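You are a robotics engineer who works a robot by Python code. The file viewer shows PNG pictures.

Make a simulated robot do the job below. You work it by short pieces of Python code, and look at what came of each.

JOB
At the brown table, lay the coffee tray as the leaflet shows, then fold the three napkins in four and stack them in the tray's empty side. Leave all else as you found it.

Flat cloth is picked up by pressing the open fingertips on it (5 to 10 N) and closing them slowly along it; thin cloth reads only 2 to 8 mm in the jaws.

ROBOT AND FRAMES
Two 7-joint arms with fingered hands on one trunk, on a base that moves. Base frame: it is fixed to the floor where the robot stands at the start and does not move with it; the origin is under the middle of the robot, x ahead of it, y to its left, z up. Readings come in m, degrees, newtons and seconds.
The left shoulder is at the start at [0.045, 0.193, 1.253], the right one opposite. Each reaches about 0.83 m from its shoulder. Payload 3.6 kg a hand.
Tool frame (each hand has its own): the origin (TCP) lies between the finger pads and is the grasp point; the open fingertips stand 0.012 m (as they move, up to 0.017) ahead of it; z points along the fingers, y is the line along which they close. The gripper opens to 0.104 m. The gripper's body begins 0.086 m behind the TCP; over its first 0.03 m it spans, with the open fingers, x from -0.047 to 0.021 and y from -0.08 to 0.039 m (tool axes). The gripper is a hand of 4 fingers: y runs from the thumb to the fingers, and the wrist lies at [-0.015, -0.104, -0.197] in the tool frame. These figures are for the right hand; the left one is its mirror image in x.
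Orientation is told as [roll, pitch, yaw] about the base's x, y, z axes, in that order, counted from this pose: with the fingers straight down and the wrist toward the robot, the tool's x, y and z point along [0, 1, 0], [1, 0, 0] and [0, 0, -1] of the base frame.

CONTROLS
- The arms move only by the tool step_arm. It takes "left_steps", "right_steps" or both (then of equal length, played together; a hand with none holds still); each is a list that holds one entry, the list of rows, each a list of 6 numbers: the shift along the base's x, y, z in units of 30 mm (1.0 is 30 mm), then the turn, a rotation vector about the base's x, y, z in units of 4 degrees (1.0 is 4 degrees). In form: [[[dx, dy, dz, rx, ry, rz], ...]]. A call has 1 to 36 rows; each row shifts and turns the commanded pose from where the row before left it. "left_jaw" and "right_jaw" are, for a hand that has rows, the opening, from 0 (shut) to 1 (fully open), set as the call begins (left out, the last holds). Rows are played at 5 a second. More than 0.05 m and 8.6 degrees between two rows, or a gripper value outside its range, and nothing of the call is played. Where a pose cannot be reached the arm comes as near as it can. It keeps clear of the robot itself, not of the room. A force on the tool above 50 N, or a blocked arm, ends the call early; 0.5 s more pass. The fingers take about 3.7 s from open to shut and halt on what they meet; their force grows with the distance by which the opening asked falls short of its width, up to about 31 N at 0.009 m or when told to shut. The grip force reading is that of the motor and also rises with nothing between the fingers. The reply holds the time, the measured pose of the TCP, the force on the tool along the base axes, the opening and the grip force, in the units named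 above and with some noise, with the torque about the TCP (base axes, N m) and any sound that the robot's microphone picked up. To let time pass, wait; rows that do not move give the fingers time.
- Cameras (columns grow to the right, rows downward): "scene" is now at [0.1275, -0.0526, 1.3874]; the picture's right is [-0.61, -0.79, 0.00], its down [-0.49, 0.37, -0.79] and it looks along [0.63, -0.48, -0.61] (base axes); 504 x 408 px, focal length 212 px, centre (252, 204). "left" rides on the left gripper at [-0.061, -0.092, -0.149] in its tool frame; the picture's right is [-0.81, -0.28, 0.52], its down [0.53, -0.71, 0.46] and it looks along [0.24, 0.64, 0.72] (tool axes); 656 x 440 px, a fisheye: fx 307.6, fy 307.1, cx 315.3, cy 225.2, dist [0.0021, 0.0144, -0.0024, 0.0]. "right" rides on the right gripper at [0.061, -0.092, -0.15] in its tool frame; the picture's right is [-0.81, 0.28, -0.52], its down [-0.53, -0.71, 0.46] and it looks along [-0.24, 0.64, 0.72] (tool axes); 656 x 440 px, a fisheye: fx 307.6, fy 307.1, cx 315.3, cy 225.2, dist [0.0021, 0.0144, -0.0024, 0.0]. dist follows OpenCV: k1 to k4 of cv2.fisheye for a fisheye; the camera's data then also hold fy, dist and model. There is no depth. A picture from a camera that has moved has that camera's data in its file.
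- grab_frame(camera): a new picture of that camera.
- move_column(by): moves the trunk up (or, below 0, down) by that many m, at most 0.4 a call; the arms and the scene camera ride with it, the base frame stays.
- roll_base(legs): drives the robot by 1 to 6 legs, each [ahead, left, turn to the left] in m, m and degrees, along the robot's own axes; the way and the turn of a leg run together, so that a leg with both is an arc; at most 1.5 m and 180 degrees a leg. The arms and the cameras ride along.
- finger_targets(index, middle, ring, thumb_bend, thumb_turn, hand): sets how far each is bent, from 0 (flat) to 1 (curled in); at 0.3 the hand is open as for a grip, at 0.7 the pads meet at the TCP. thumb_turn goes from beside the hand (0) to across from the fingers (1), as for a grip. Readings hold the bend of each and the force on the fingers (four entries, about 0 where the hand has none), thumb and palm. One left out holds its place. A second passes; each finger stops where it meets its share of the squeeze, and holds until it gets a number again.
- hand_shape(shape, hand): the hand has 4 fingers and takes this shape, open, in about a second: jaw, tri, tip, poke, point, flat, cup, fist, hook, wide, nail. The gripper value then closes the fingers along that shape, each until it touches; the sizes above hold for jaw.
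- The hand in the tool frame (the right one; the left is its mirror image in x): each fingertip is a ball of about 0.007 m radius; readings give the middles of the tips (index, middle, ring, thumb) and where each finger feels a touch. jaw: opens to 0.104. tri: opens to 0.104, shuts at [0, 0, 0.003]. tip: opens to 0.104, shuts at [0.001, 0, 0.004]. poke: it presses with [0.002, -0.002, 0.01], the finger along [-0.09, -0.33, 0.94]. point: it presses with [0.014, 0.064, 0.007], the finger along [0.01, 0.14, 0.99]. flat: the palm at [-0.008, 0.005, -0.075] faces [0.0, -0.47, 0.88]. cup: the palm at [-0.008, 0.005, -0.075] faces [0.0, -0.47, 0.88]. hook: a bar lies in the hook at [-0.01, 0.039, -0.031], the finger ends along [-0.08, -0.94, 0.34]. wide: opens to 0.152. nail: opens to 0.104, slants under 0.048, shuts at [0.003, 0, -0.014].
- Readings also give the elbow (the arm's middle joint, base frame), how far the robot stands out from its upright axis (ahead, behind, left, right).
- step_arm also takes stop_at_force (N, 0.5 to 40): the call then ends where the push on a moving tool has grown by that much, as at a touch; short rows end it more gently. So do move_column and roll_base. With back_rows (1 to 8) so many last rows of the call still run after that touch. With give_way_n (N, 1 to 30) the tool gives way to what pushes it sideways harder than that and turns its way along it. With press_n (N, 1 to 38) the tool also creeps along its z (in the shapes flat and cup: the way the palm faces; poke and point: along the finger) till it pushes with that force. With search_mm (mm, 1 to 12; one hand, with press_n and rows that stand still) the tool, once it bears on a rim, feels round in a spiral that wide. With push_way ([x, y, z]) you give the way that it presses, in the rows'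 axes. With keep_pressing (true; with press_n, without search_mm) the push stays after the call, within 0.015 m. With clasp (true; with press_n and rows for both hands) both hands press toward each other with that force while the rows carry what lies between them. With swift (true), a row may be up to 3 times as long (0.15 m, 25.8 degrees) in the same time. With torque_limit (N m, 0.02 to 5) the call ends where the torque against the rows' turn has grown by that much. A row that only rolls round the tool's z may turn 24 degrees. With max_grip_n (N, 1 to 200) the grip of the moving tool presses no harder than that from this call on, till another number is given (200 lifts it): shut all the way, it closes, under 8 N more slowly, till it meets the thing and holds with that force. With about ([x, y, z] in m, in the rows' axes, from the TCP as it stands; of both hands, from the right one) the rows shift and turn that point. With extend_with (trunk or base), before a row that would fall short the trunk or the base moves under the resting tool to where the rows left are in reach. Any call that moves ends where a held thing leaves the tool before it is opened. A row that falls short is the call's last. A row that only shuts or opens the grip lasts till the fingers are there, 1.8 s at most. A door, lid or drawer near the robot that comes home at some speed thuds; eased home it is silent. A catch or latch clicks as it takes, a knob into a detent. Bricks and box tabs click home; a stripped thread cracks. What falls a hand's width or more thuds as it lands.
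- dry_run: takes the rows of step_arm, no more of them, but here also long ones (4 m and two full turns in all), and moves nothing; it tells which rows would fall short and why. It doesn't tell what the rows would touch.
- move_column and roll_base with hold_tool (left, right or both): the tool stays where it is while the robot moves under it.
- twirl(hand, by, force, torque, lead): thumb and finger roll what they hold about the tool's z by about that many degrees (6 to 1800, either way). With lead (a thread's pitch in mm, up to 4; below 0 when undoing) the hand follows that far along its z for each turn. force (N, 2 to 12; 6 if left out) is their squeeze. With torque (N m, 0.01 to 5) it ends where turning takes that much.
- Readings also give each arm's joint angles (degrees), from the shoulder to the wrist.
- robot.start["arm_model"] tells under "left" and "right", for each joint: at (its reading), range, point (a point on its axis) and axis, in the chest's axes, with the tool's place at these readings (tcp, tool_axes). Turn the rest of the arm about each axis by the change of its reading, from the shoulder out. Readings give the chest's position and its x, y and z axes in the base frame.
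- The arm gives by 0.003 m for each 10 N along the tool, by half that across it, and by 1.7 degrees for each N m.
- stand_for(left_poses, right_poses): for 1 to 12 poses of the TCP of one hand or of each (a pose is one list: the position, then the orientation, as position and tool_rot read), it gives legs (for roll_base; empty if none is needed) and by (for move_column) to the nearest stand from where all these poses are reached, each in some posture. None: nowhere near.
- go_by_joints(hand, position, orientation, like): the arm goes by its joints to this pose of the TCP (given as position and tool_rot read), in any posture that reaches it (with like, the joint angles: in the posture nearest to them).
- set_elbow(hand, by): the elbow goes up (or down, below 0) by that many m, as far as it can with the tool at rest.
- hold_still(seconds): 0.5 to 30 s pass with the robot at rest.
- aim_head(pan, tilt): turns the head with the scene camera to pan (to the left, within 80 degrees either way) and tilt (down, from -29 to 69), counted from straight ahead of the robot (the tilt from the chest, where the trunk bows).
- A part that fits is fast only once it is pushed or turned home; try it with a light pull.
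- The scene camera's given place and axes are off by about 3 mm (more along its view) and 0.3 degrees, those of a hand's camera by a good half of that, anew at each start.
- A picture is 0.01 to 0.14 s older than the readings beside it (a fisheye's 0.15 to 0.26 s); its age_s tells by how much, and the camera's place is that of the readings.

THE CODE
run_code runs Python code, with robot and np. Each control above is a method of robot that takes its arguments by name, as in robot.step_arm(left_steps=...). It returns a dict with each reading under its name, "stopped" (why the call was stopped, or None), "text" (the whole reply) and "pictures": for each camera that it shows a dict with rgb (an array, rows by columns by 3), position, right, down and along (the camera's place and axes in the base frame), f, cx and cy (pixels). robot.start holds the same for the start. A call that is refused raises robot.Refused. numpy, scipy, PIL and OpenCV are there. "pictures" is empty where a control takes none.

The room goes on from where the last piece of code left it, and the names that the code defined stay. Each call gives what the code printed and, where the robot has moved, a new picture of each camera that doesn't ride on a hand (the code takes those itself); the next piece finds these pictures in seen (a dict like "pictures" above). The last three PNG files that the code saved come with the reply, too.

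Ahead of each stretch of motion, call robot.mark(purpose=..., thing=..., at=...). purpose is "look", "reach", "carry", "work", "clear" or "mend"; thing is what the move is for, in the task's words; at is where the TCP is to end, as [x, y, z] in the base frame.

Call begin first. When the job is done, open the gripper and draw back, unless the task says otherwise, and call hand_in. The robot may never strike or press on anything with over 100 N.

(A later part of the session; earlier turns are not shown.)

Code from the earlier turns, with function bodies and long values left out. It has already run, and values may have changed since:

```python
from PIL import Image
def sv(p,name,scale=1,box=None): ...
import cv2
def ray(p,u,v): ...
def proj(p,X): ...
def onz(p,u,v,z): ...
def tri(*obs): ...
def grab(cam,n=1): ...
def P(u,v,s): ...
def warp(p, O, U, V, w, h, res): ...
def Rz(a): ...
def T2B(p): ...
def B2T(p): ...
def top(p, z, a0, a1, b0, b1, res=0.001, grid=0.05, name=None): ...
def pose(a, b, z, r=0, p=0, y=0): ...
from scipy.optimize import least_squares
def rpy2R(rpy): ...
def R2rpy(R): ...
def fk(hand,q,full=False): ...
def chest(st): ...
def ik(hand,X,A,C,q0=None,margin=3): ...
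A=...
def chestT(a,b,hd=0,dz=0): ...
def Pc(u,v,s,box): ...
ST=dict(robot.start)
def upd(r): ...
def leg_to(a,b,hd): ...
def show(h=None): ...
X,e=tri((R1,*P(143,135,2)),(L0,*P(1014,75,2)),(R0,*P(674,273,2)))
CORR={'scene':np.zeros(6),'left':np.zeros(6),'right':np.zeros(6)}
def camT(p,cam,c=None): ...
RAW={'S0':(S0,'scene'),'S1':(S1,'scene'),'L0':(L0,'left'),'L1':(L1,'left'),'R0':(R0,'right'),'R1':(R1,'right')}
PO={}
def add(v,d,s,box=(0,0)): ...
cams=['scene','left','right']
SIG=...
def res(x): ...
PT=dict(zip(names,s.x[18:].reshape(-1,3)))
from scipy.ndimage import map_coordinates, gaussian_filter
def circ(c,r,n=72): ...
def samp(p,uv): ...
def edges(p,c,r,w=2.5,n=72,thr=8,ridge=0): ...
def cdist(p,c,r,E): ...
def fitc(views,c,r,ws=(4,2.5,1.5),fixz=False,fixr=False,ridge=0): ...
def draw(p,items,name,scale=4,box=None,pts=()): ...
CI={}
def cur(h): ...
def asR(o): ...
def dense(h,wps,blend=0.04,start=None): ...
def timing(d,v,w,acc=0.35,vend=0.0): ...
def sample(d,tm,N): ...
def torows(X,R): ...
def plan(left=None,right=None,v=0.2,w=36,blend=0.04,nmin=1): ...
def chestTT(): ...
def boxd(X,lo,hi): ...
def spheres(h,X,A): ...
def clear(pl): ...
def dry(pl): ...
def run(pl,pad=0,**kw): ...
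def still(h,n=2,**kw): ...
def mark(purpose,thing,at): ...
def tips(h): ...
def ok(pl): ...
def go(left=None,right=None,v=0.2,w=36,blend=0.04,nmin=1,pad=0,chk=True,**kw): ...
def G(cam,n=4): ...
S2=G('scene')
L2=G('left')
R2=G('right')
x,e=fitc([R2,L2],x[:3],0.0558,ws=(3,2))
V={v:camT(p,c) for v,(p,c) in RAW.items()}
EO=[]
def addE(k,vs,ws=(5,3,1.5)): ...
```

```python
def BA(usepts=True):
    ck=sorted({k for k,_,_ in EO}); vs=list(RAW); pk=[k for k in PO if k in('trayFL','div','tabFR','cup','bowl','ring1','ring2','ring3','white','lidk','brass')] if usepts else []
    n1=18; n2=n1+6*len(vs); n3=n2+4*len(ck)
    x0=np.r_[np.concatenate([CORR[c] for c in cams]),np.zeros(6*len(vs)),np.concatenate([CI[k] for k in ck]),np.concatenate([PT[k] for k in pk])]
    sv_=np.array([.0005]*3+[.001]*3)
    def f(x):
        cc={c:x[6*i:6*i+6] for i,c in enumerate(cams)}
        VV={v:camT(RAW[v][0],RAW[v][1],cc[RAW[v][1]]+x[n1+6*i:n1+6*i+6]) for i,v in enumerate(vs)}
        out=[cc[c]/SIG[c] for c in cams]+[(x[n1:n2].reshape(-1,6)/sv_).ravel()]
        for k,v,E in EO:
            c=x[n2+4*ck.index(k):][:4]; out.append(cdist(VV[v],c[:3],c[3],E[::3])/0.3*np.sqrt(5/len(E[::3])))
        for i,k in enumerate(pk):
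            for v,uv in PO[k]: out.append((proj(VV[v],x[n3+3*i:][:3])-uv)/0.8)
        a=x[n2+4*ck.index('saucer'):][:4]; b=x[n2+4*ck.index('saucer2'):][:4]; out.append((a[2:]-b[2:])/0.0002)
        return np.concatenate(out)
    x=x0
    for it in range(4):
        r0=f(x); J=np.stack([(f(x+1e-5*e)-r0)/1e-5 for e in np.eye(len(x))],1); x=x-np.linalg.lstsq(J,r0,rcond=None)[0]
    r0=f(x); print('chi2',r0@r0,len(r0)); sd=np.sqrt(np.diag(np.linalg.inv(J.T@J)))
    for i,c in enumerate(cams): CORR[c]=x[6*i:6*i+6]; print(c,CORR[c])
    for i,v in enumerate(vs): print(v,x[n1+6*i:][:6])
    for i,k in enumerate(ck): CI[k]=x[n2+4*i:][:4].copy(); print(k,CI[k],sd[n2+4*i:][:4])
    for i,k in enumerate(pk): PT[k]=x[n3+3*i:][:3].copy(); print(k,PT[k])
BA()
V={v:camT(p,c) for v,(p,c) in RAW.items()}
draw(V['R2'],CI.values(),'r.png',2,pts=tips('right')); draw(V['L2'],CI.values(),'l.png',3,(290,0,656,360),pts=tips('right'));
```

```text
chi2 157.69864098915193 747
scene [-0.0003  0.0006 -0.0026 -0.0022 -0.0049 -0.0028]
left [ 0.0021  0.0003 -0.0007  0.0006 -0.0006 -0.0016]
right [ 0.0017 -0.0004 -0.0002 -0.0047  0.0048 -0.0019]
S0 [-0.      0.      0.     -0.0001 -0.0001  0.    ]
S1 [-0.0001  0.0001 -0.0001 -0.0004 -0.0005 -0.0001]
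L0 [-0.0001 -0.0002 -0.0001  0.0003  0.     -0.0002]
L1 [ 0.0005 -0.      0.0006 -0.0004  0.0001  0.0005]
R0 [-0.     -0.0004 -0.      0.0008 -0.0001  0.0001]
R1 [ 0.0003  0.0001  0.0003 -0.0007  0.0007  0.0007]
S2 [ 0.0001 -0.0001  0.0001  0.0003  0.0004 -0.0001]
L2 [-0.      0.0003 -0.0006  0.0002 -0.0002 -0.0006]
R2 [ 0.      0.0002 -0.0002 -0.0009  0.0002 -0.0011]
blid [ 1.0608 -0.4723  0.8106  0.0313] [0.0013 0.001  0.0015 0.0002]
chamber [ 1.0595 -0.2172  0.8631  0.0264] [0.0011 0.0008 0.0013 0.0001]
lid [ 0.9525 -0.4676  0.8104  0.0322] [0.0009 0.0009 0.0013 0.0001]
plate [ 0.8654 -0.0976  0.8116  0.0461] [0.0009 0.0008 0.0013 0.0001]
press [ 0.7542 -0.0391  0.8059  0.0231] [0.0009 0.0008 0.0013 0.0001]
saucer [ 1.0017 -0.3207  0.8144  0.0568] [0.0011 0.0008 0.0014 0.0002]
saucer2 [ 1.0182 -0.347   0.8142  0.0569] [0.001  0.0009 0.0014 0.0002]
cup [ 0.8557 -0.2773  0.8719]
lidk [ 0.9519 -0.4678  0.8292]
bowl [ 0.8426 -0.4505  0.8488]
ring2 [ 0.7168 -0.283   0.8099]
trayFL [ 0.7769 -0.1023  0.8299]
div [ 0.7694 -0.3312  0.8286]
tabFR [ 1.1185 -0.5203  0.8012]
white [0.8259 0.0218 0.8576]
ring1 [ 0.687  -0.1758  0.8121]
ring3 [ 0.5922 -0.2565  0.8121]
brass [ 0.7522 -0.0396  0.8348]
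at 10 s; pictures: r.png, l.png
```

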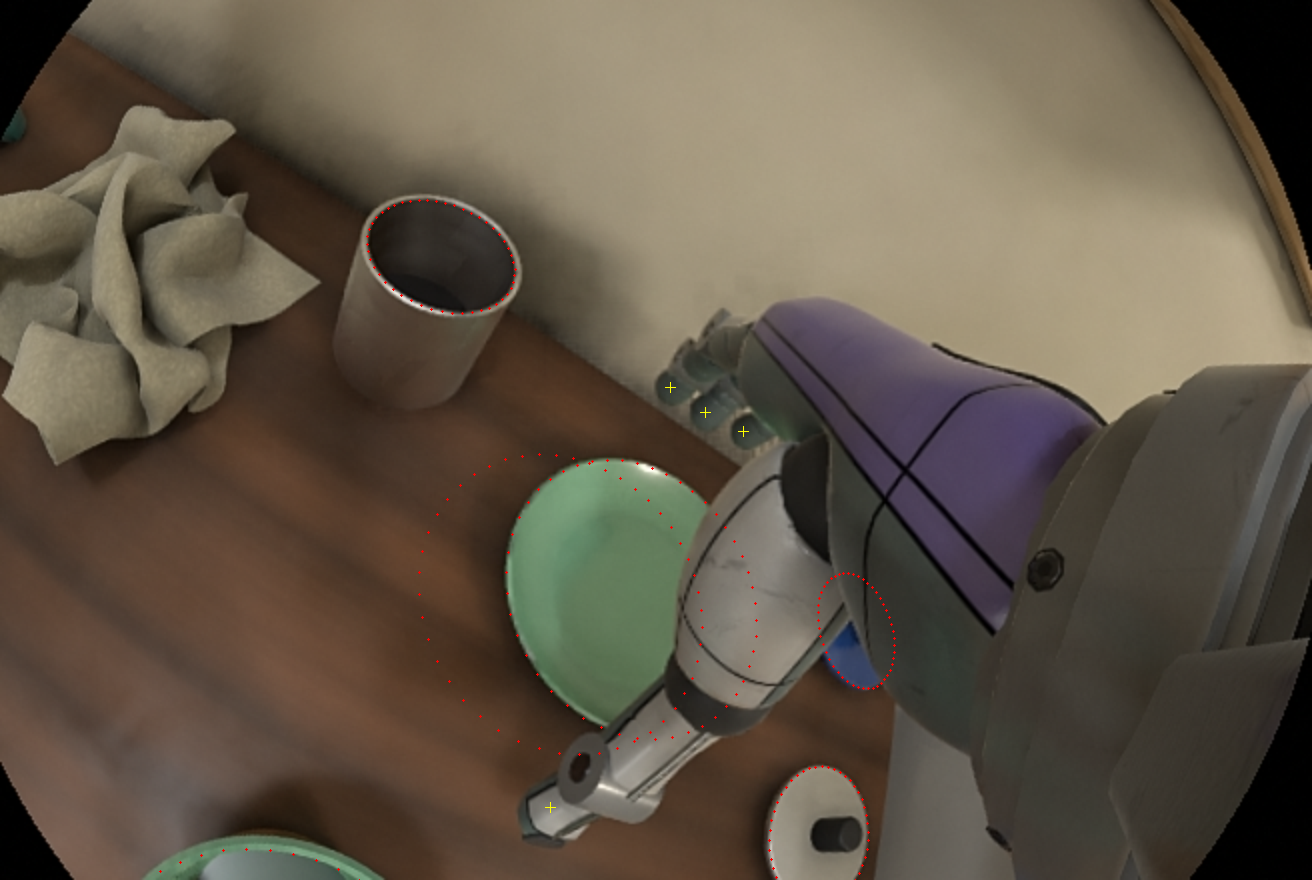

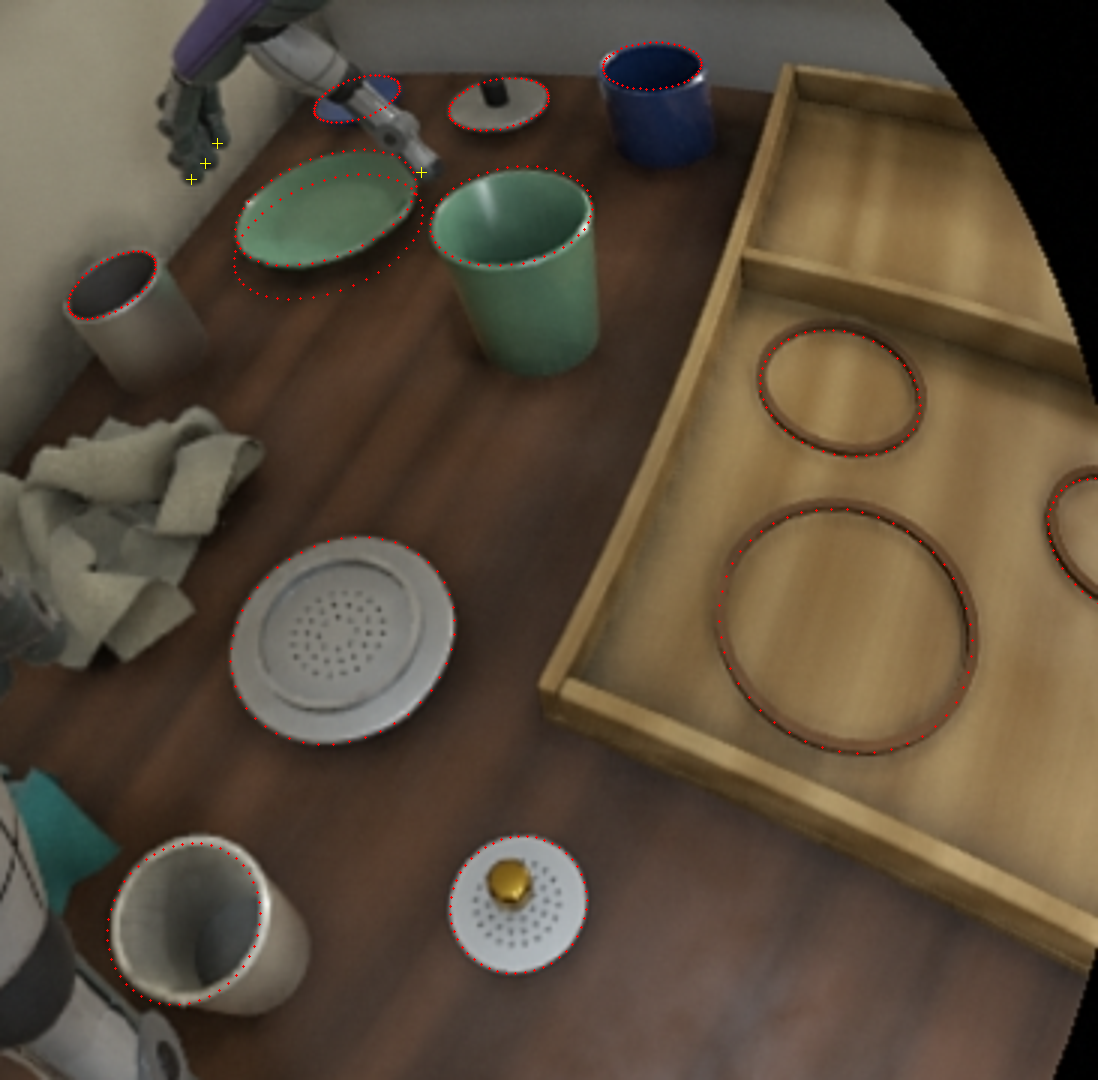

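```python
mark('reach','saucer',[1.018,-0.345,0.8125])
go(right=[([1.018,-0.345,0.843],[0,0,0],0.015),([1.018,-0.345,0.8125],[0,0,0])],v=0.08,right_jaw=0.86)
show('right'); print(tips('right'))
L3=G('left');R3=G('right')
print(fitc([R3,L3],CI['saucer2'][:3],CI['saucer2'][3],fixr=True))
draw(R3,[CI['saucer2']],'r.png',2,pts=tips('right')); draw(L3,[CI['saucer2']],'l.png',6,(290,0,500,150),pts=tips('right'));
```

```text
right 6 rows; near: {'shelf': (0.021, 2), 'wall': (0.031, 6)}
hands apart 0.207
["right joints allow a turn about the tool's z of: [50.0, -30.0]"]
right T [ 1.0178 -0.3451  0.8134] [-0.2  0.  -0.2] w 0.1322 gf 0.1 F [0.3 0.2 0.3] ff [0.0, 0.0, 0.0, 0.0, 0.1, 0.1] el [ 0.632 -0.412  1.051] q [63.8, 11.3, -29.4, 48.7, 17.3, -51.4, 17.4]
base [ 0.3522 -0.1743] 0.0 chest [ 0.3782 -0.1721  1.2595] t 11.6 stop None
[[ 1.0891 -0.339   0.8193]
 [ 1.0906 -0.3562  0.8176]
 [ 1.0914 -0.3733  0.8219]
 [ 0.9447 -0.3455  0.8198]]
(array([ 1.0158, -0.346 ,  0.8191,  0.0569]), 0.37275134115234526)
at 12 s; pictures: scene, r.png, l.png
```

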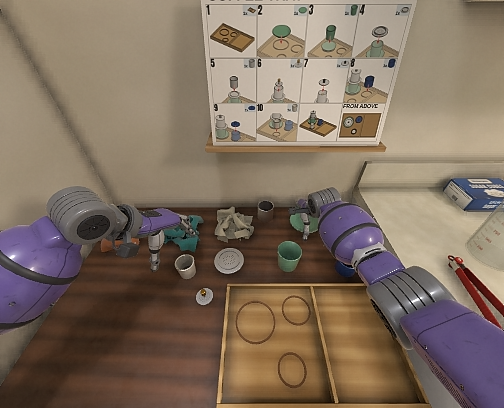

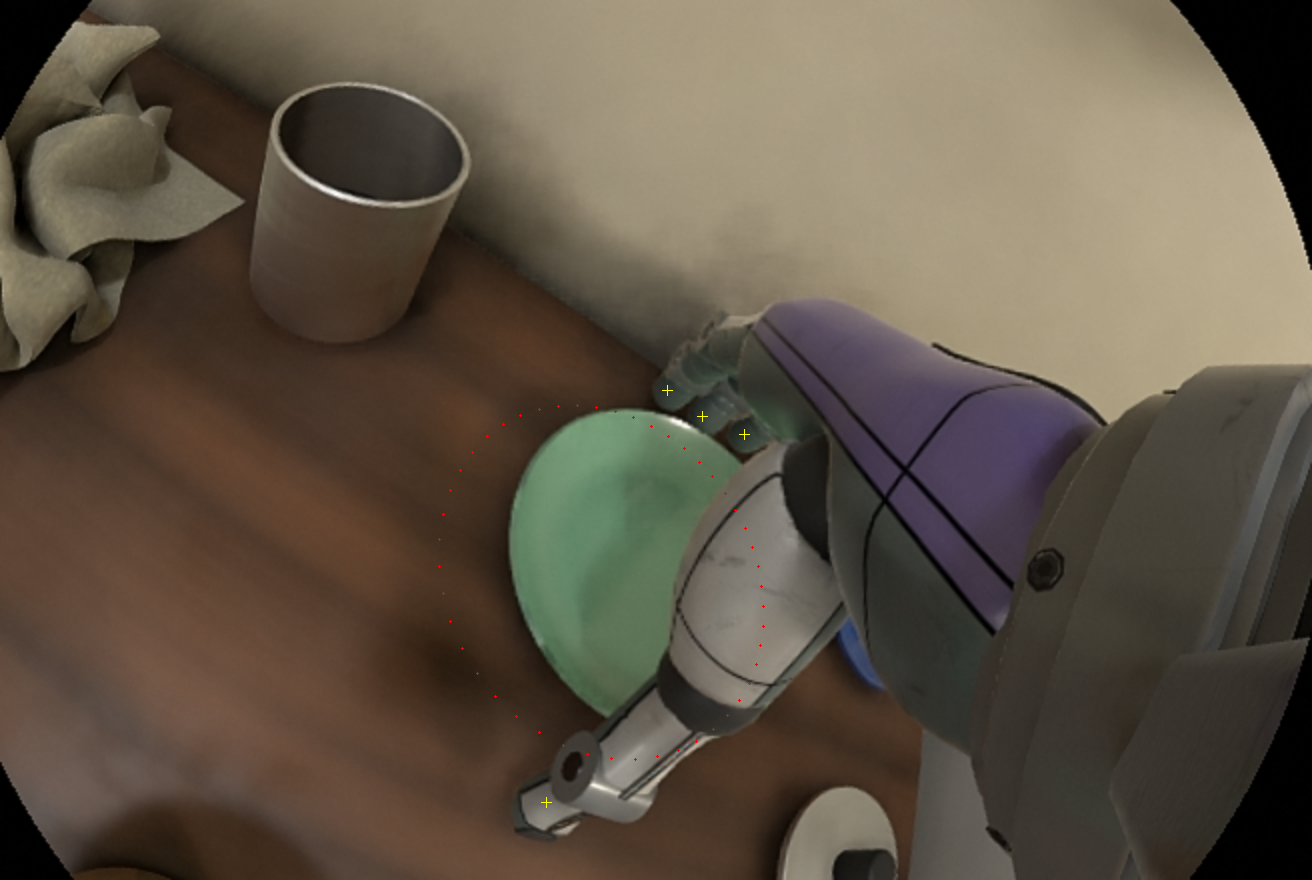

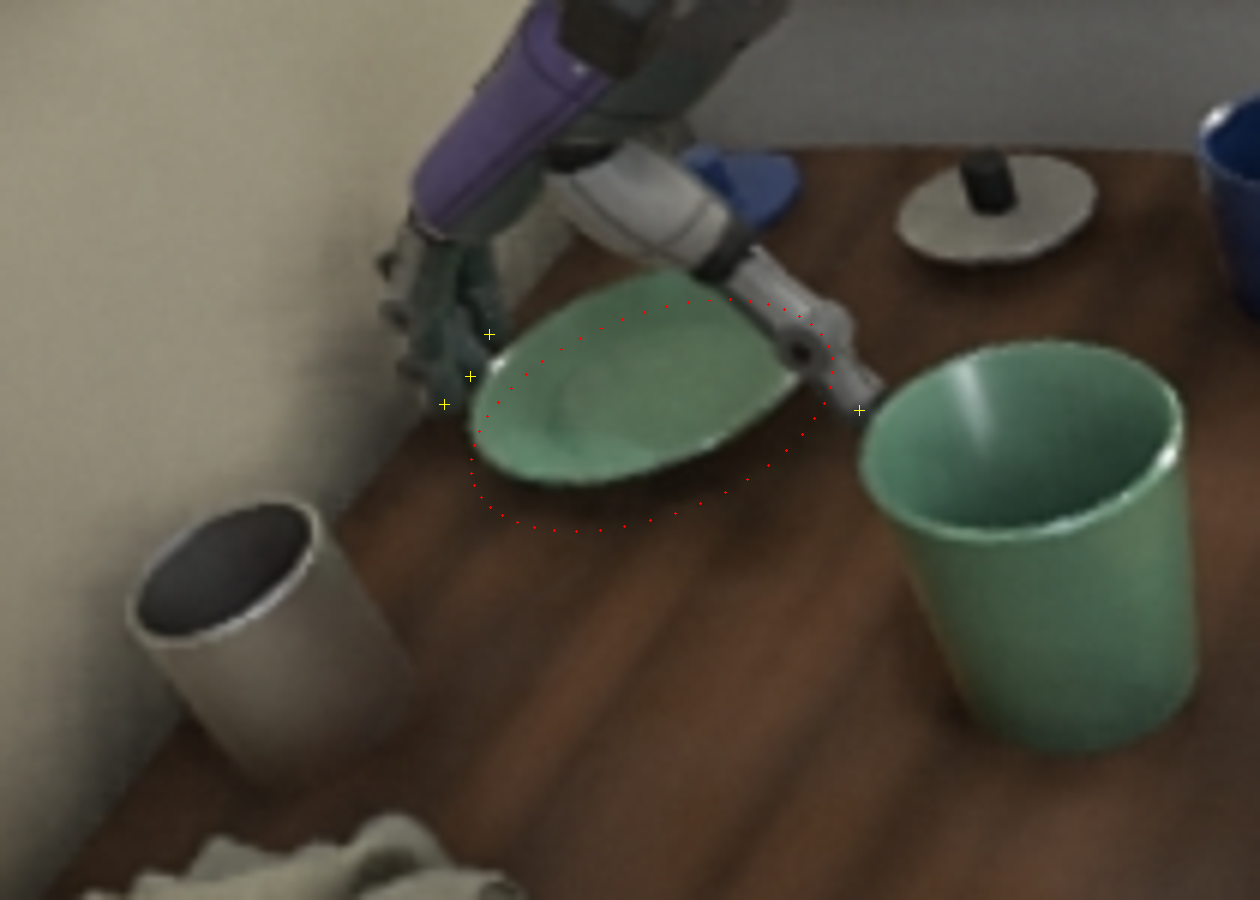

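```python
def gmask(p):
    im=p['rgb'].astype(float); return (im[...,1]>im[...,0]*1.15)&(im[...,1]>im[...,2]*1.1)&(im[...,1]>60)
def search(views,c,r,rng=0.04,step=0.002):
    best=(-1,None)
    for da in np.arange(-rng,rng+1e-6,step):
        for db in np.arange(-rng,rng+1e-6,step):
            cc=np.array(c)+[da,db,0]; s=0
            for p,g in views:
                a=proj(p,circ(cc,r,48)); s+=np.minimum(map_coordinates(g,[a[:,1],a[:,0]],order=1),12).mean()
            if s>best[0]: best=(s,cc)
    return best[1]
def grad(p,s=1.2):
    im=p['rgb'].astype(float)
    return np.sqrt(sum(gaussian_filter(im[...,k],s,order=o)**2 for k in range(3) for o in [(0,1),(1,0)]))
def locate(views,c,r,rng=0.03,fixz=True):
    cc=search([(p,grad(p)) for p in views],c,r,rng); return fitc(views,cc,r,ws=(3,2,1.5),fixr=True,fixz=fixz)
print(locate([R3,L3],[1.028,-0.365,0.8142],0.0569))
upd(robot.hold_still(seconds=1.0))
L4=G('left');R4=G('right'); x,e=locate([R4,L4],[1.028,-0.365,0.8142],0.0569); print(x,e); print(locate([R4],x[:3],0.0569,0.004),locate([L4],x[:3],0.0569,0.004)); show('right')
draw(R4,[x],'r.png',2,pts=tips('right')); draw(L4,[x],'l.png',6,(290,0,500,150),pts=tips('right'));
```

```text
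(array([ 1.0298, -0.364 ,  0.8142,  0.0569]), 0.6294595343776671)
[ 1.0302 -0.3638  0.8142  0.0569] 0.6847718797284125
(array([ 1.0302, -0.3638,  0.8142,  0.0569]), 0.25389915579112476) (array([ 1.0316, -0.3676,  0.8142,  0.0569]), 0.16303682036367514)
right T [ 1.0177 -0.3453  0.8134] [-0.2  0.  -0.2] w 0.1322 gf 0.1 F [0.5 0.2 0.4] ff [0.1, 0.2, 0.0, 0.0, 0.0, 0.1] el [ 0.632 -0.412  1.051] q [63.8, 11.3, -29.4, 48.8, 17.2, -51.4, 17.5]
base [ 0.3522 -0.1743] 0.0 chest [ 0.3782 -0.1721  1.2595] t 12.6 stop None
at 13 s; pictures: scene, r.png, l.png
```

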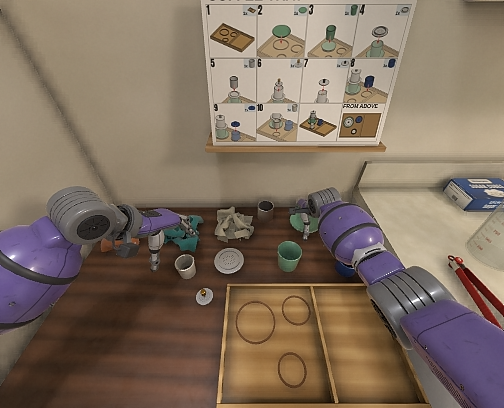

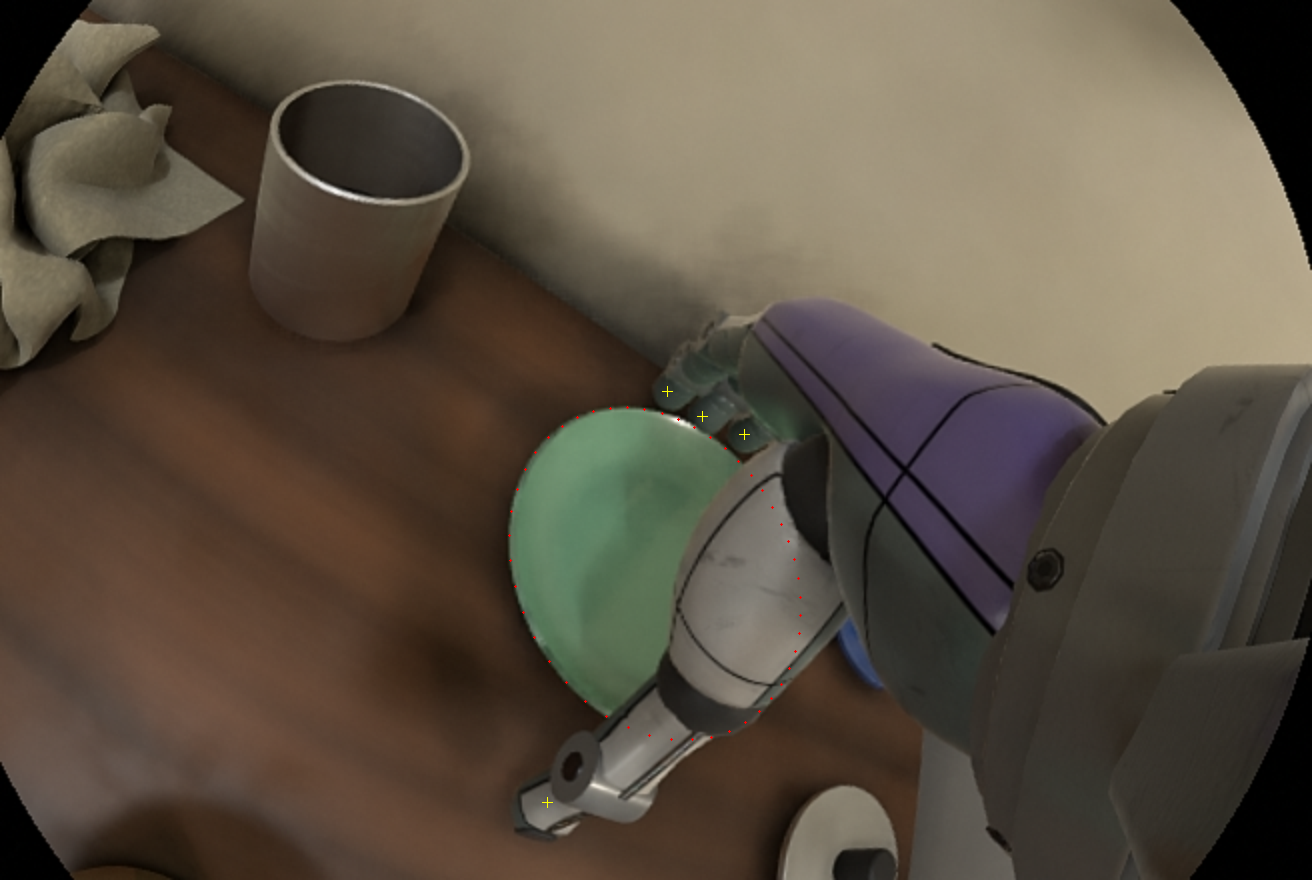

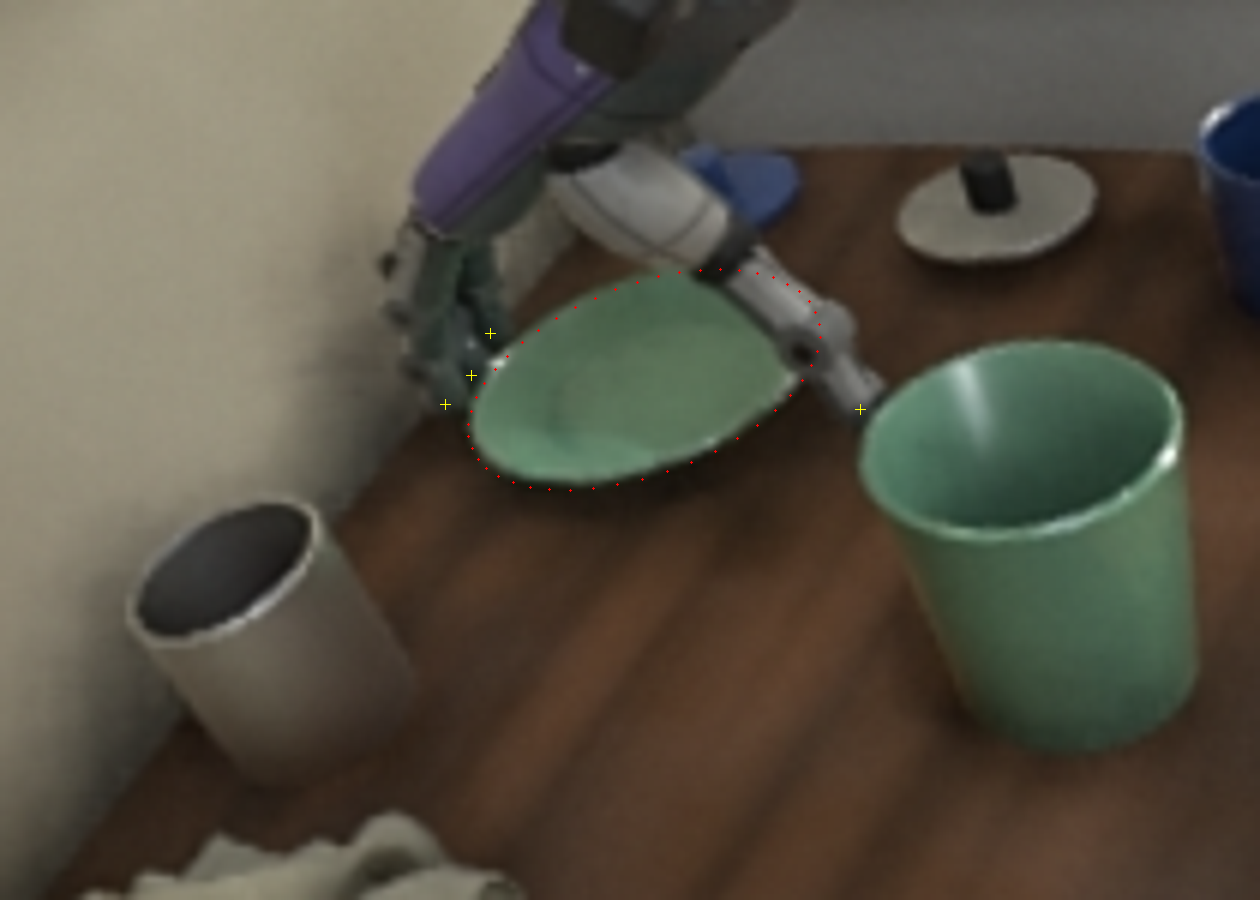

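```python
S4=G('scene')
for v in ['L2','R2']: RAW.pop(v)
EO=[e for e in EO if e[1] not in('L2','R2')]
RAW.update({'L4':(L4['raw'],'left'),'R4':(R4['raw'],'right'),'S4':(S4['raw'],'scene')})
V={v:camT(p,c) for v,(p,c) in RAW.items()}
CI['saucer2']=np.array([1.031,-0.365,0.8142,0.0569])
addE('saucer2','R4 L4'); addE('lid','L4'); addE('plate','L4 S4'); addE('press','L4 S4'); addE('chamber','L4 R4')
BA()
V={v:camT(p,c) for v,(p,c) in RAW.items()}
draw(V['R4'],CI.values(),'r.png',2,pts=tips('right')); draw(V['L4'],CI.values(),'l.png',3,(290,0,656,360),pts=tips('right'));
```

```text
saucer2 R4 39 [ 1.0304 -0.3641  0.8142  0.0572] 0.16
saucer2 L4 58 [ 1.0315 -0.3679  0.8142  0.0574] 0.12
lid L4 67 [ 0.9532 -0.4677  0.8104  0.0322] 0.12
plate L4 72 [ 0.8661 -0.0977  0.8116  0.0459] 0.14
plate S4 72 [ 0.8649 -0.0972  0.8116  0.0462] 0.09
press L4 72 [ 0.7549 -0.0392  0.8059  0.023 ] 0.09
press S4 72 [ 0.7538 -0.0389  0.8059  0.0234] 0.1
chamber L4 71 [ 1.0599 -0.2173  0.8631  0.0259] 0.16
chamber R4 72 [ 1.06   -0.2182  0.8631  0.0265] 0.12
chi2 131.16865770895956 785
scene [-0.0005  0.0005 -0.0023 -0.0021 -0.0043 -0.003 ]
left [ 0.0021 -0.0001 -0.0008 -0.0005  0.0001 -0.0016]
right [ 0.0014 -0.0001 -0.0004 -0.0038  0.0052 -0.0009]
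S0 [-0.      0.      0.     -0.0001 -0.0001  0.    ]
S1 [-0.0001  0.0001 -0.0001 -0.0003 -0.0005 -0.0001]
L0 [-0.0002 -0.0002 -0.      0.0003 -0.0002 -0.0003]
L1 [ 0.0006 -0.0001  0.0005 -0.0001  0.0002  0.0005]
R0 [-0.0001 -0.0003  0.      0.0006 -0.0002  0.    ]
R1 [ 0.0004  0.0001  0.0003 -0.0009  0.0009  0.0001]
S2 [ 0.0001 -0.0001  0.      0.0001  0.0002 -0.    ]
L4 [-0.      0.0003 -0.0005 -0.0003  0.0001 -0.0004]
R4 [-0.0001  0.0001 -0.0004 -0.0003  0.0001 -0.0003]
S4 [ 0.     -0.      0.      0.0001  0.0001 -0.    ]
blid [ 1.0601 -0.4723  0.8114  0.0312] [0.0014 0.001  0.0015 0.0002]
chamber [ 1.06   -0.2175  0.8628  0.0265] [0.0011 0.0008 0.0013 0.0001]
lid [ 0.9527 -0.468   0.8104  0.0323] [0.001  0.0009 0.0014 0.0002]
plate [ 0.8654 -0.0974  0.8117  0.0461] [0.0009 0.0008 0.0013 0.0001]
press [ 0.7543 -0.0391  0.806   0.0232] [0.0009 0.0007 0.0013 0.0001]
saucer [ 0.9987 -0.3209  0.8177  0.0562] [0.0011 0.0008 0.0014 0.0002]
saucer2 [ 1.0273 -0.3621  0.8177  0.0561] [0.001  0.0009 0.0014 0.0002]
cup [ 0.8555 -0.2777  0.8726]
lidk [ 0.9514 -0.4678  0.83  ]
bowl [ 0.8424 -0.4506  0.8495]
ring2 [ 0.7167 -0.2834  0.8106]
trayFL [ 0.777  -0.1025  0.83  ]
div [ 0.7692 -0.3315  0.8292]
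tabFR [ 1.1177 -0.5202  0.802 ]
white [0.826  0.0217 0.8576]
ring1 [ 0.6874 -0.1761  0.812 ]
ring3 [ 0.5926 -0.2566  0.8113]
brass [ 0.7521 -0.0396  0.835 ]
at 13 s; pictures: r.png, l.png
```

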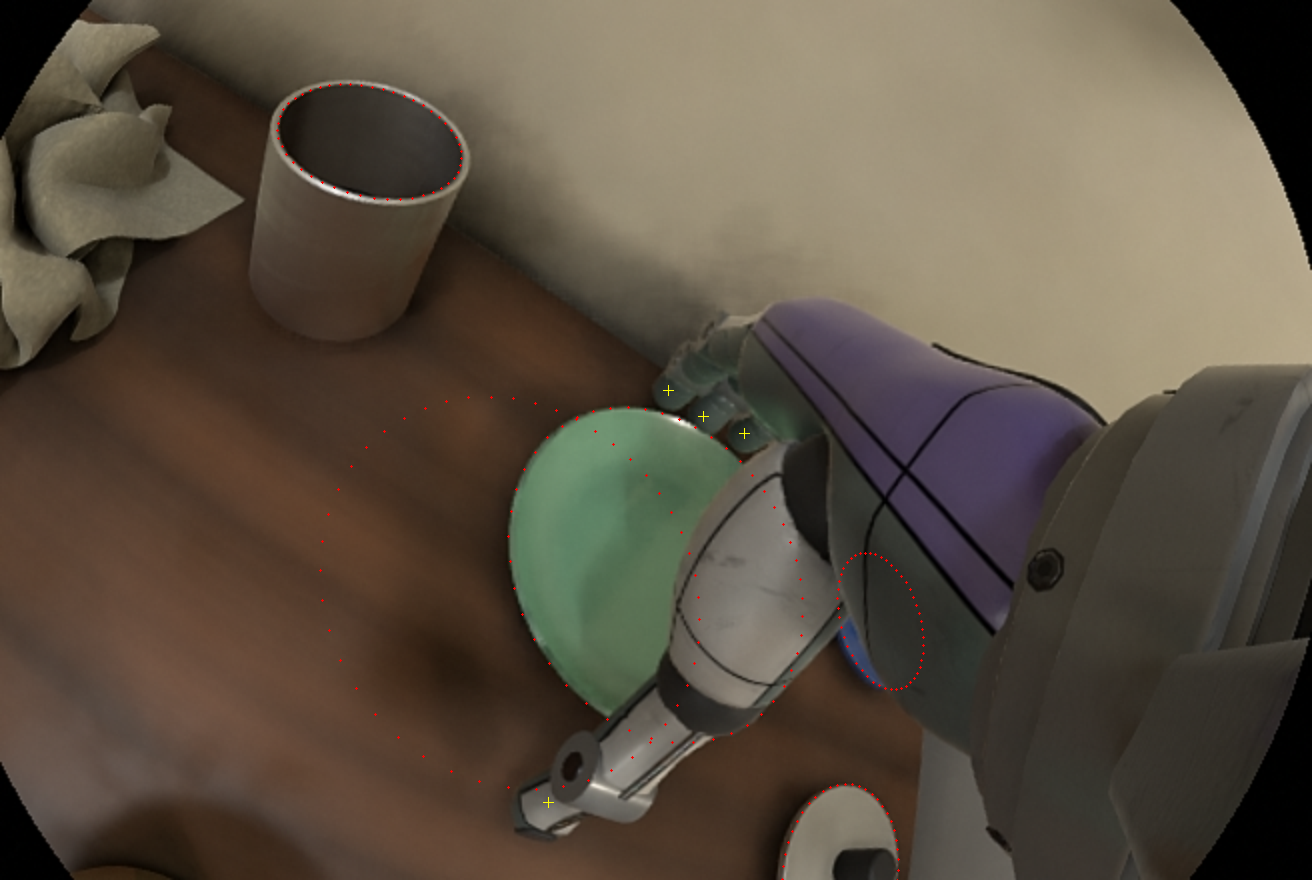

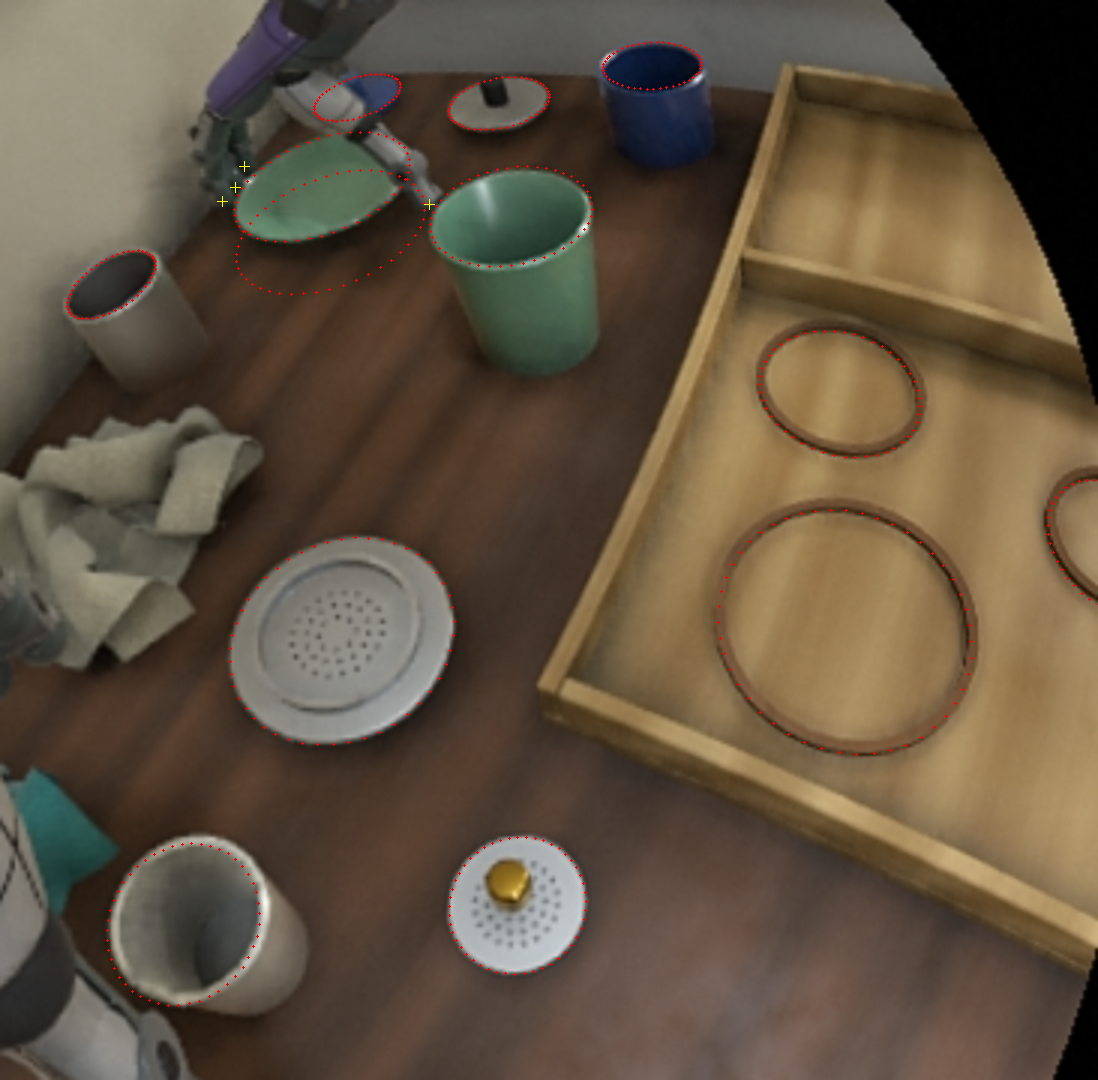

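```python
mark('reach','saucer',[1.027,-0.360,0.815])
go(right=[([1.0275,-0.360,0.8145],[0,0,0])],v=0.05)
still('right',6,right_jaw=0.6,max_grip_n=10)
show('right'); print(tips('right')); print({k:v for k,v in ST.items() if 'touch' in k})
L3=G('left');R3=G('right')
draw(R3,[CI['saucer2']],'r.png',2,pts=tips('right')); draw(L3,[CI['saucer2']],'l.png',6,(290,0,500,150),pts=tips('right'));
```

```text
right 3 rows; near: {'shelf': (0.041, 3), 'wall': (0.021, 3)}
hands apart 0.238
["right joints allow a turn about the tool's z of: [40.0, -20.0]"]
['left_mean force: [-0.24, -0.06, -0.01]', 'right_mean force: [0.15, 0.01, 1.2]', 'right_touch: [[0.0066, 0.0552, 0.0], [-0.011, 0.056, 0.0], [-0.0249, 0.0495, -0.0005], [0.0002, -0.0536, -0.0002]]', "right joints allow a turn about the tool's z of: [40.0, -20.0]"] None
right T [ 1.0267 -0.3592  0.8148] [ 0.3  0.1 -0.2] w 0.1064 gf 9.8 F [ 0.3 -0.1  1.9] ff [5.5, 2.9, 1.4, 0.0, 9.6, 0.0] el [ 0.64  -0.413  1.061] q [66.2, 11.3, -28.6, 43.7, 20.0, -49.0, 14.0]
base [ 0.3522 -0.1743] 0.0 chest [ 0.378  -0.172   1.2595] t 16.0 stop None
[[ 1.0869 -0.3534  0.8123]
 [ 1.0869 -0.3707  0.8119]
 [ 1.0815 -0.3877  0.8137]
 [ 0.9668 -0.3587  0.8142]]
{'right_touch': [[0.0066, 0.0552, 0.0], [-0.011, 0.056, 0.0], [-0.0249, 0.0495, -0.0005], [0.0002, -0.0536, -0.0002]]}
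at 16 s; pictures: scene, r.png, l.png
```

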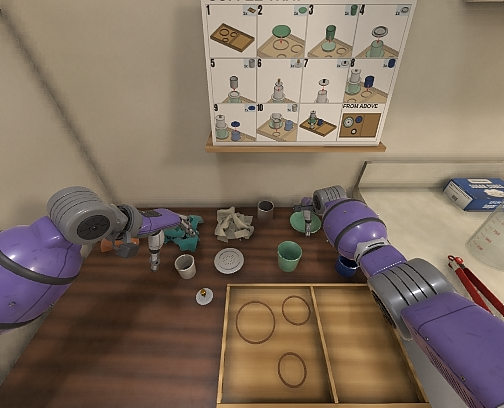

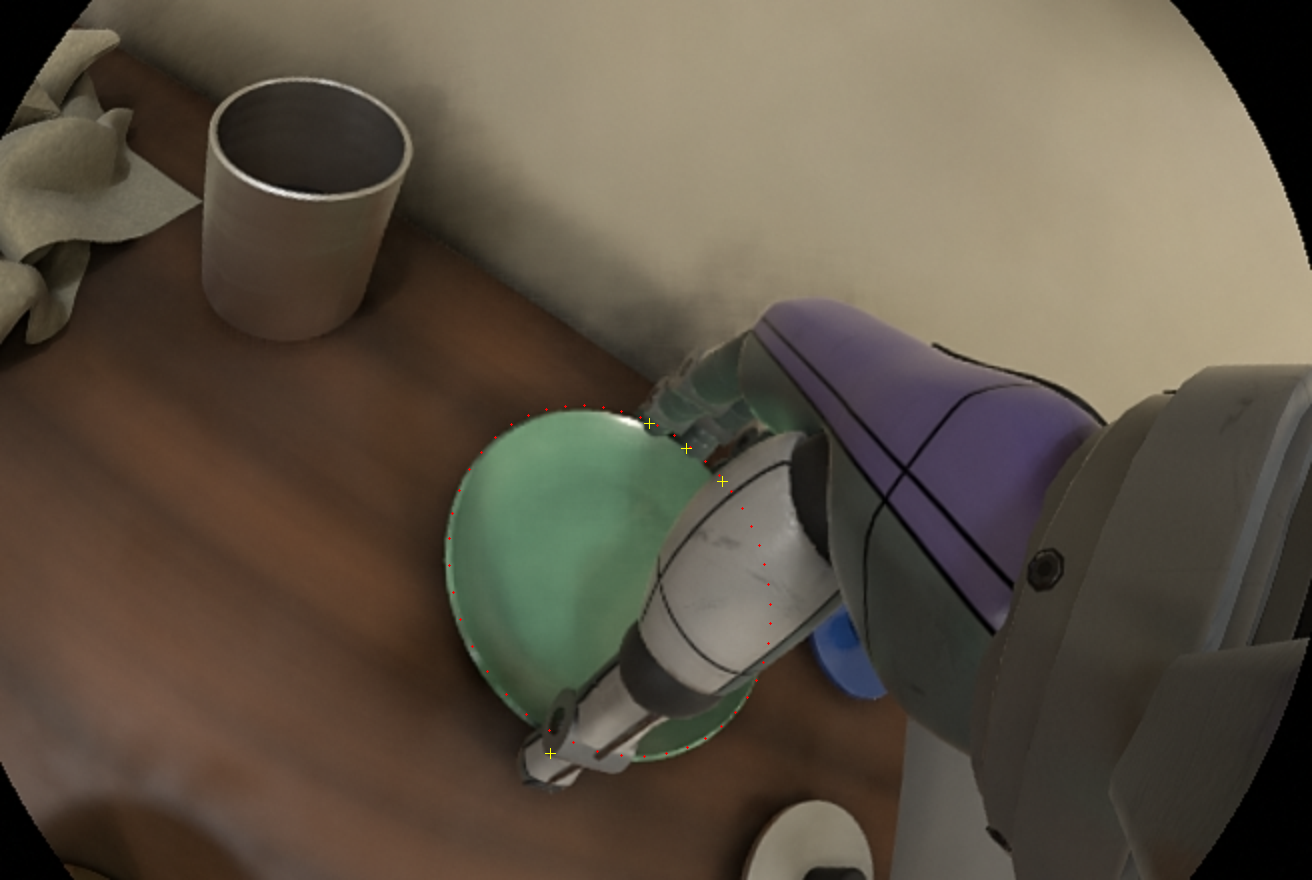

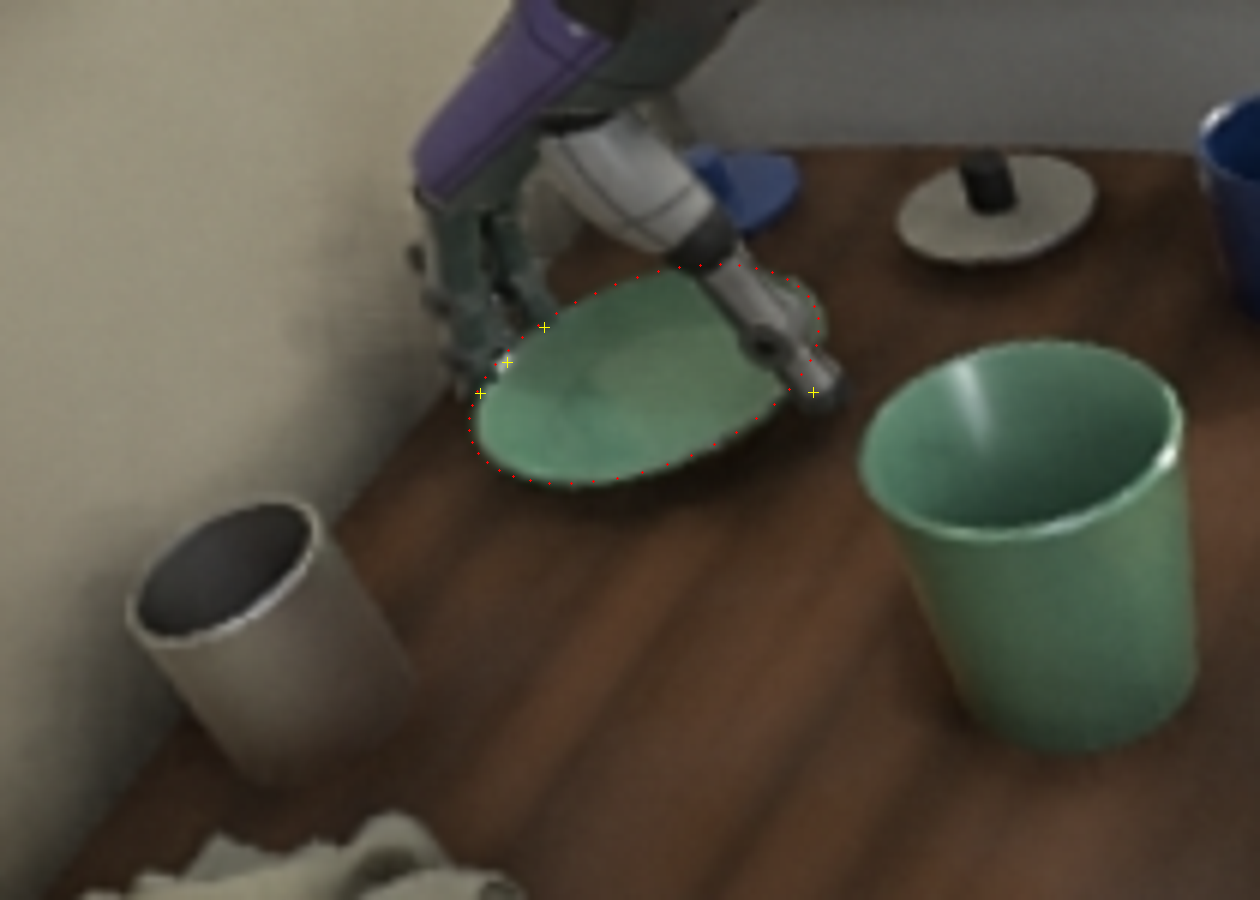

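```python
def topT(p,z,a0,a1,b0,b1,res=0.001,grid=0.05,name=None,marks=()):
    im=warp(p,[a1,b1,z],[0,-1,0],[-1,0,0],b1-b0,a1-a0,res)
    if grid:
        ov=im.copy()
        As=np.arange(np.ceil(a0/grid-1e-6)*grid,a1,grid); Bs=np.arange(np.ceil(b0/grid-1e-6)*grid,b1,grid)
        for a in As: y=int(round((a1-a)/res)); cv2.line(ov,(0,y),(im.shape[1],y),(255,255,255),1)
        for b in Bs: x=int(round((b1-b)/res)); cv2.line(ov,(x,0),(x,im.shape[0]),(255,255,255),1)
        im=cv2.addWeighted(im,0.8,ov,0.2,0)
        for a in As: y=int(round((a1-a)/res)); cv2.putText(im,'%.2f'%a,(0,y-2),0,0.42,(255,255,0),1)
        for b in Bs: x=int(round((b1-b)/res)); cv2.putText(im,'%.2f'%b,(x-15,12),0,0.42,(255,255,0),1)
    for m in marks: cv2.drawMarker(im,(int(round((b1-m[1])/res)),int(round((a1-m[0])/res))),(255,255,0),0,12,1)
    if name: Image.fromarray(im).save(name)
    return im
def ringfit(p,c,r,z):
    t=np.arange(60)*2*np.pi/60; s=np.arange(-0.008,0.0081,0.0004); c=np.array(c[:2],float)
    for it in range(2):
        X=np.stack([c[0]+(r+s[None])*np.cos(t)[:,None],c[1]+(r+s[None])*np.sin(t)[:,None],np.full((60,len(s)),z)],-1)
        g=samp(p,proj(p,X))[...,1]; bg=np.linspace(0,1,len(s))[None]*(g[:,-1:]-g[:,:1])+g[:,:1]; w=np.clip((bg-g)/bg-0.12,0,0.15)
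        m=(w*s).sum(1)/(w.sum(1)+1e-9); A=np.c_[np.cos(t),np.sin(t),np.ones(60)]
        x=least_squares(lambda x:(A@x-m)*1000,np.zeros(3),loss='cauchy',f_scale=0.5).x; c+=x[:2]; r+=x[2]
    return np.r_[c,r]
for k,r,vs in [('ring1',0.048,'S4 L4 S1 L0'),('ring2',0.035,'S4 L4 L1 R1'),('ring3',0.029,'S4 S1 S0')]:
    for v in vs.split(): print(k,v,ringfit(V[v],PT[k],r,0.810))
mark('carry','saucer',[0.688,-0.174,0.85])
go(right=[([1.025,-0.36,0.845],None,0.015),([0.96,-0.37,0.90],None),([0.78,-0.27,0.91],[0,0,20]),([0.688,-0.174,0.885],[0,0,30],0.025),([0.688,-0.174,0.845],[0,0,30])],v=0.16,pad=2)
show('right'); print(ST['right_touch'])
L5=G('left');R5=G('right');S5=G('scene')
X,A=cur('right'); x,e=fitc([L5,R5],X+A@[-0.002,0,-0.003],0.0561,fixr=True); print(x,e,A.T@(x[:3]-X))
draw(R5,[x,CI['ring1']],'r.png',2); draw(L5,[x,CI['ring1']],'l.png',3,(290,0,656,360));
```

```text
ring1 S4 [ 0.69   -0.1782  0.0477]
ring1 L4 [ 0.6909 -0.179   0.0478]
ring1 S1 [ 0.6908 -0.1789  0.0477]
code24:19: RuntimeWarning: invalid value encountered in divide
  g=samp(p,proj(p,X))[...,1]; bg=np.linspace(0,1,len(s))[None]*(g[:,-1:]-g[:,:1])+g[:,:1]; w=np.clip((bg-g)/bg-0.12,0,0.15)
Traceback (most recent call last):
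  File "code24", line 24, in <module>
    for v in vs.split(): print(k,v,ringfit(V[v],PT[k],r,0.810))
                                   ~~~~~~~^^^^^^^^^^^^^^^^^^^^
  File "code24", line 21, in ringfit
    x=least_squares(lambda x:(A@x-m)*1000,np.zeros(3),loss='cauchy',f_scale=0.5).x; c+=x[:2]; r+=x[2]
      ~~~~~~~~~~~~~^^^^^^^^^^^^^^^^^^^^^^^^^^^^^^^^^^^^^^^^^^^^^^^^^^^^^^^^^^^^^
ValueError: Residuals are not finite in the initial point.
at 16 s; pictures: none, as the robot has not moved
```

```python
def ringfit(p,c,r,z):
    t=np.arange(60)*2*np.pi/60; s=np.arange(-0.008,0.0081,0.0004); c=np.array(c[:2],float)
    for it in range(3):
        X=np.stack([c[0]+(r+s[None])*np.cos(t)[:,None],c[1]+(r+s[None])*np.sin(t)[:,None],np.full((60,len(s)),z)],-1)
        g=samp(p,proj(p,X))[...,1]+1; bg=np.linspace(0,1,len(s))[None]*(g[:,-1:]-g[:,:1])+g[:,:1]; w=np.clip((bg-g)/bg-0.12,0,0.15)
        m=(w*s).sum(1)/(w.sum(1)+1e-9); A=np.c_[np.cos(t),np.sin(t),np.ones(60)]
        x=least_squares(lambda x:(A@x-m)*1000,np.zeros(3),loss='cauchy',f_scale=0.5).x; c+=x[:2]; r+=x[2]
    return np.r_[c,r]
for k,r,vs in [('ring1',0.048,'S4 L4 S1 L0 S0 R1'),('ring2',0.035,'S4 L4 L1 R1 S0'),('ring3',0.029,'S4 S1 S0 R0')]:
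    for v in vs.split(): print(k,v,ringfit(V[v],PT[k],r,0.808),ringfit(V[v],PT[k],r,0.811))
```

```text
ring1 S4 [ 0.6907 -0.1782  0.0478] [ 0.6897 -0.1781  0.0476]
ring1 L4 [ 0.691  -0.1802  0.0481] [ 0.691  -0.1783  0.0476]
ring1 S1 [ 0.6915 -0.1788  0.0478] [ 0.6904 -0.179   0.0476]
ring1 L0 [ 0.6929 -0.1811  0.048 ] [ 0.6899 -0.1786  0.0475]
ring1 S0 [ 0.6921 -0.179   0.0478] [ 0.6892 -0.1781  0.0476]
ring1 R1 [ 0.6906 -0.1735  0.0481] [ 0.6891 -0.1757  0.0481]
ring2 S4 [ 0.7182 -0.2842  0.0349] [ 0.7171 -0.2836  0.0347]
ring2 L4 [ 0.7186 -0.2871  0.0351] [ 0.7183 -0.2841  0.0347]
ring2 L1 [ 0.7167 -0.2839  0.0351] [ 0.7169 -0.2836  0.0348]
ring2 R1 [ 0.7182 -0.28    0.0351] [ 0.7168 -0.2817  0.0348]
ring2 S0 [ 0.7202 -0.2852  0.0349] [ 0.7172 -0.2838  0.0347]
ring3 S4 [ 0.5938 -0.2568  0.0289] [ 0.5933 -0.2564  0.0287]
ring3 S1 [ 0.5947 -0.2572  0.0289] [ 0.5941 -0.257   0.0288]
ring3 S0 [ 0.5951 -0.2577  0.0289] [ 0.5927 -0.2563  0.0288]
ring3 R0 [ 0.5952 -0.2575  0.029 ] [ 0.5927 -0.2571  0.0288]
at 16 s; pictures: none, as the robot has not moved
```

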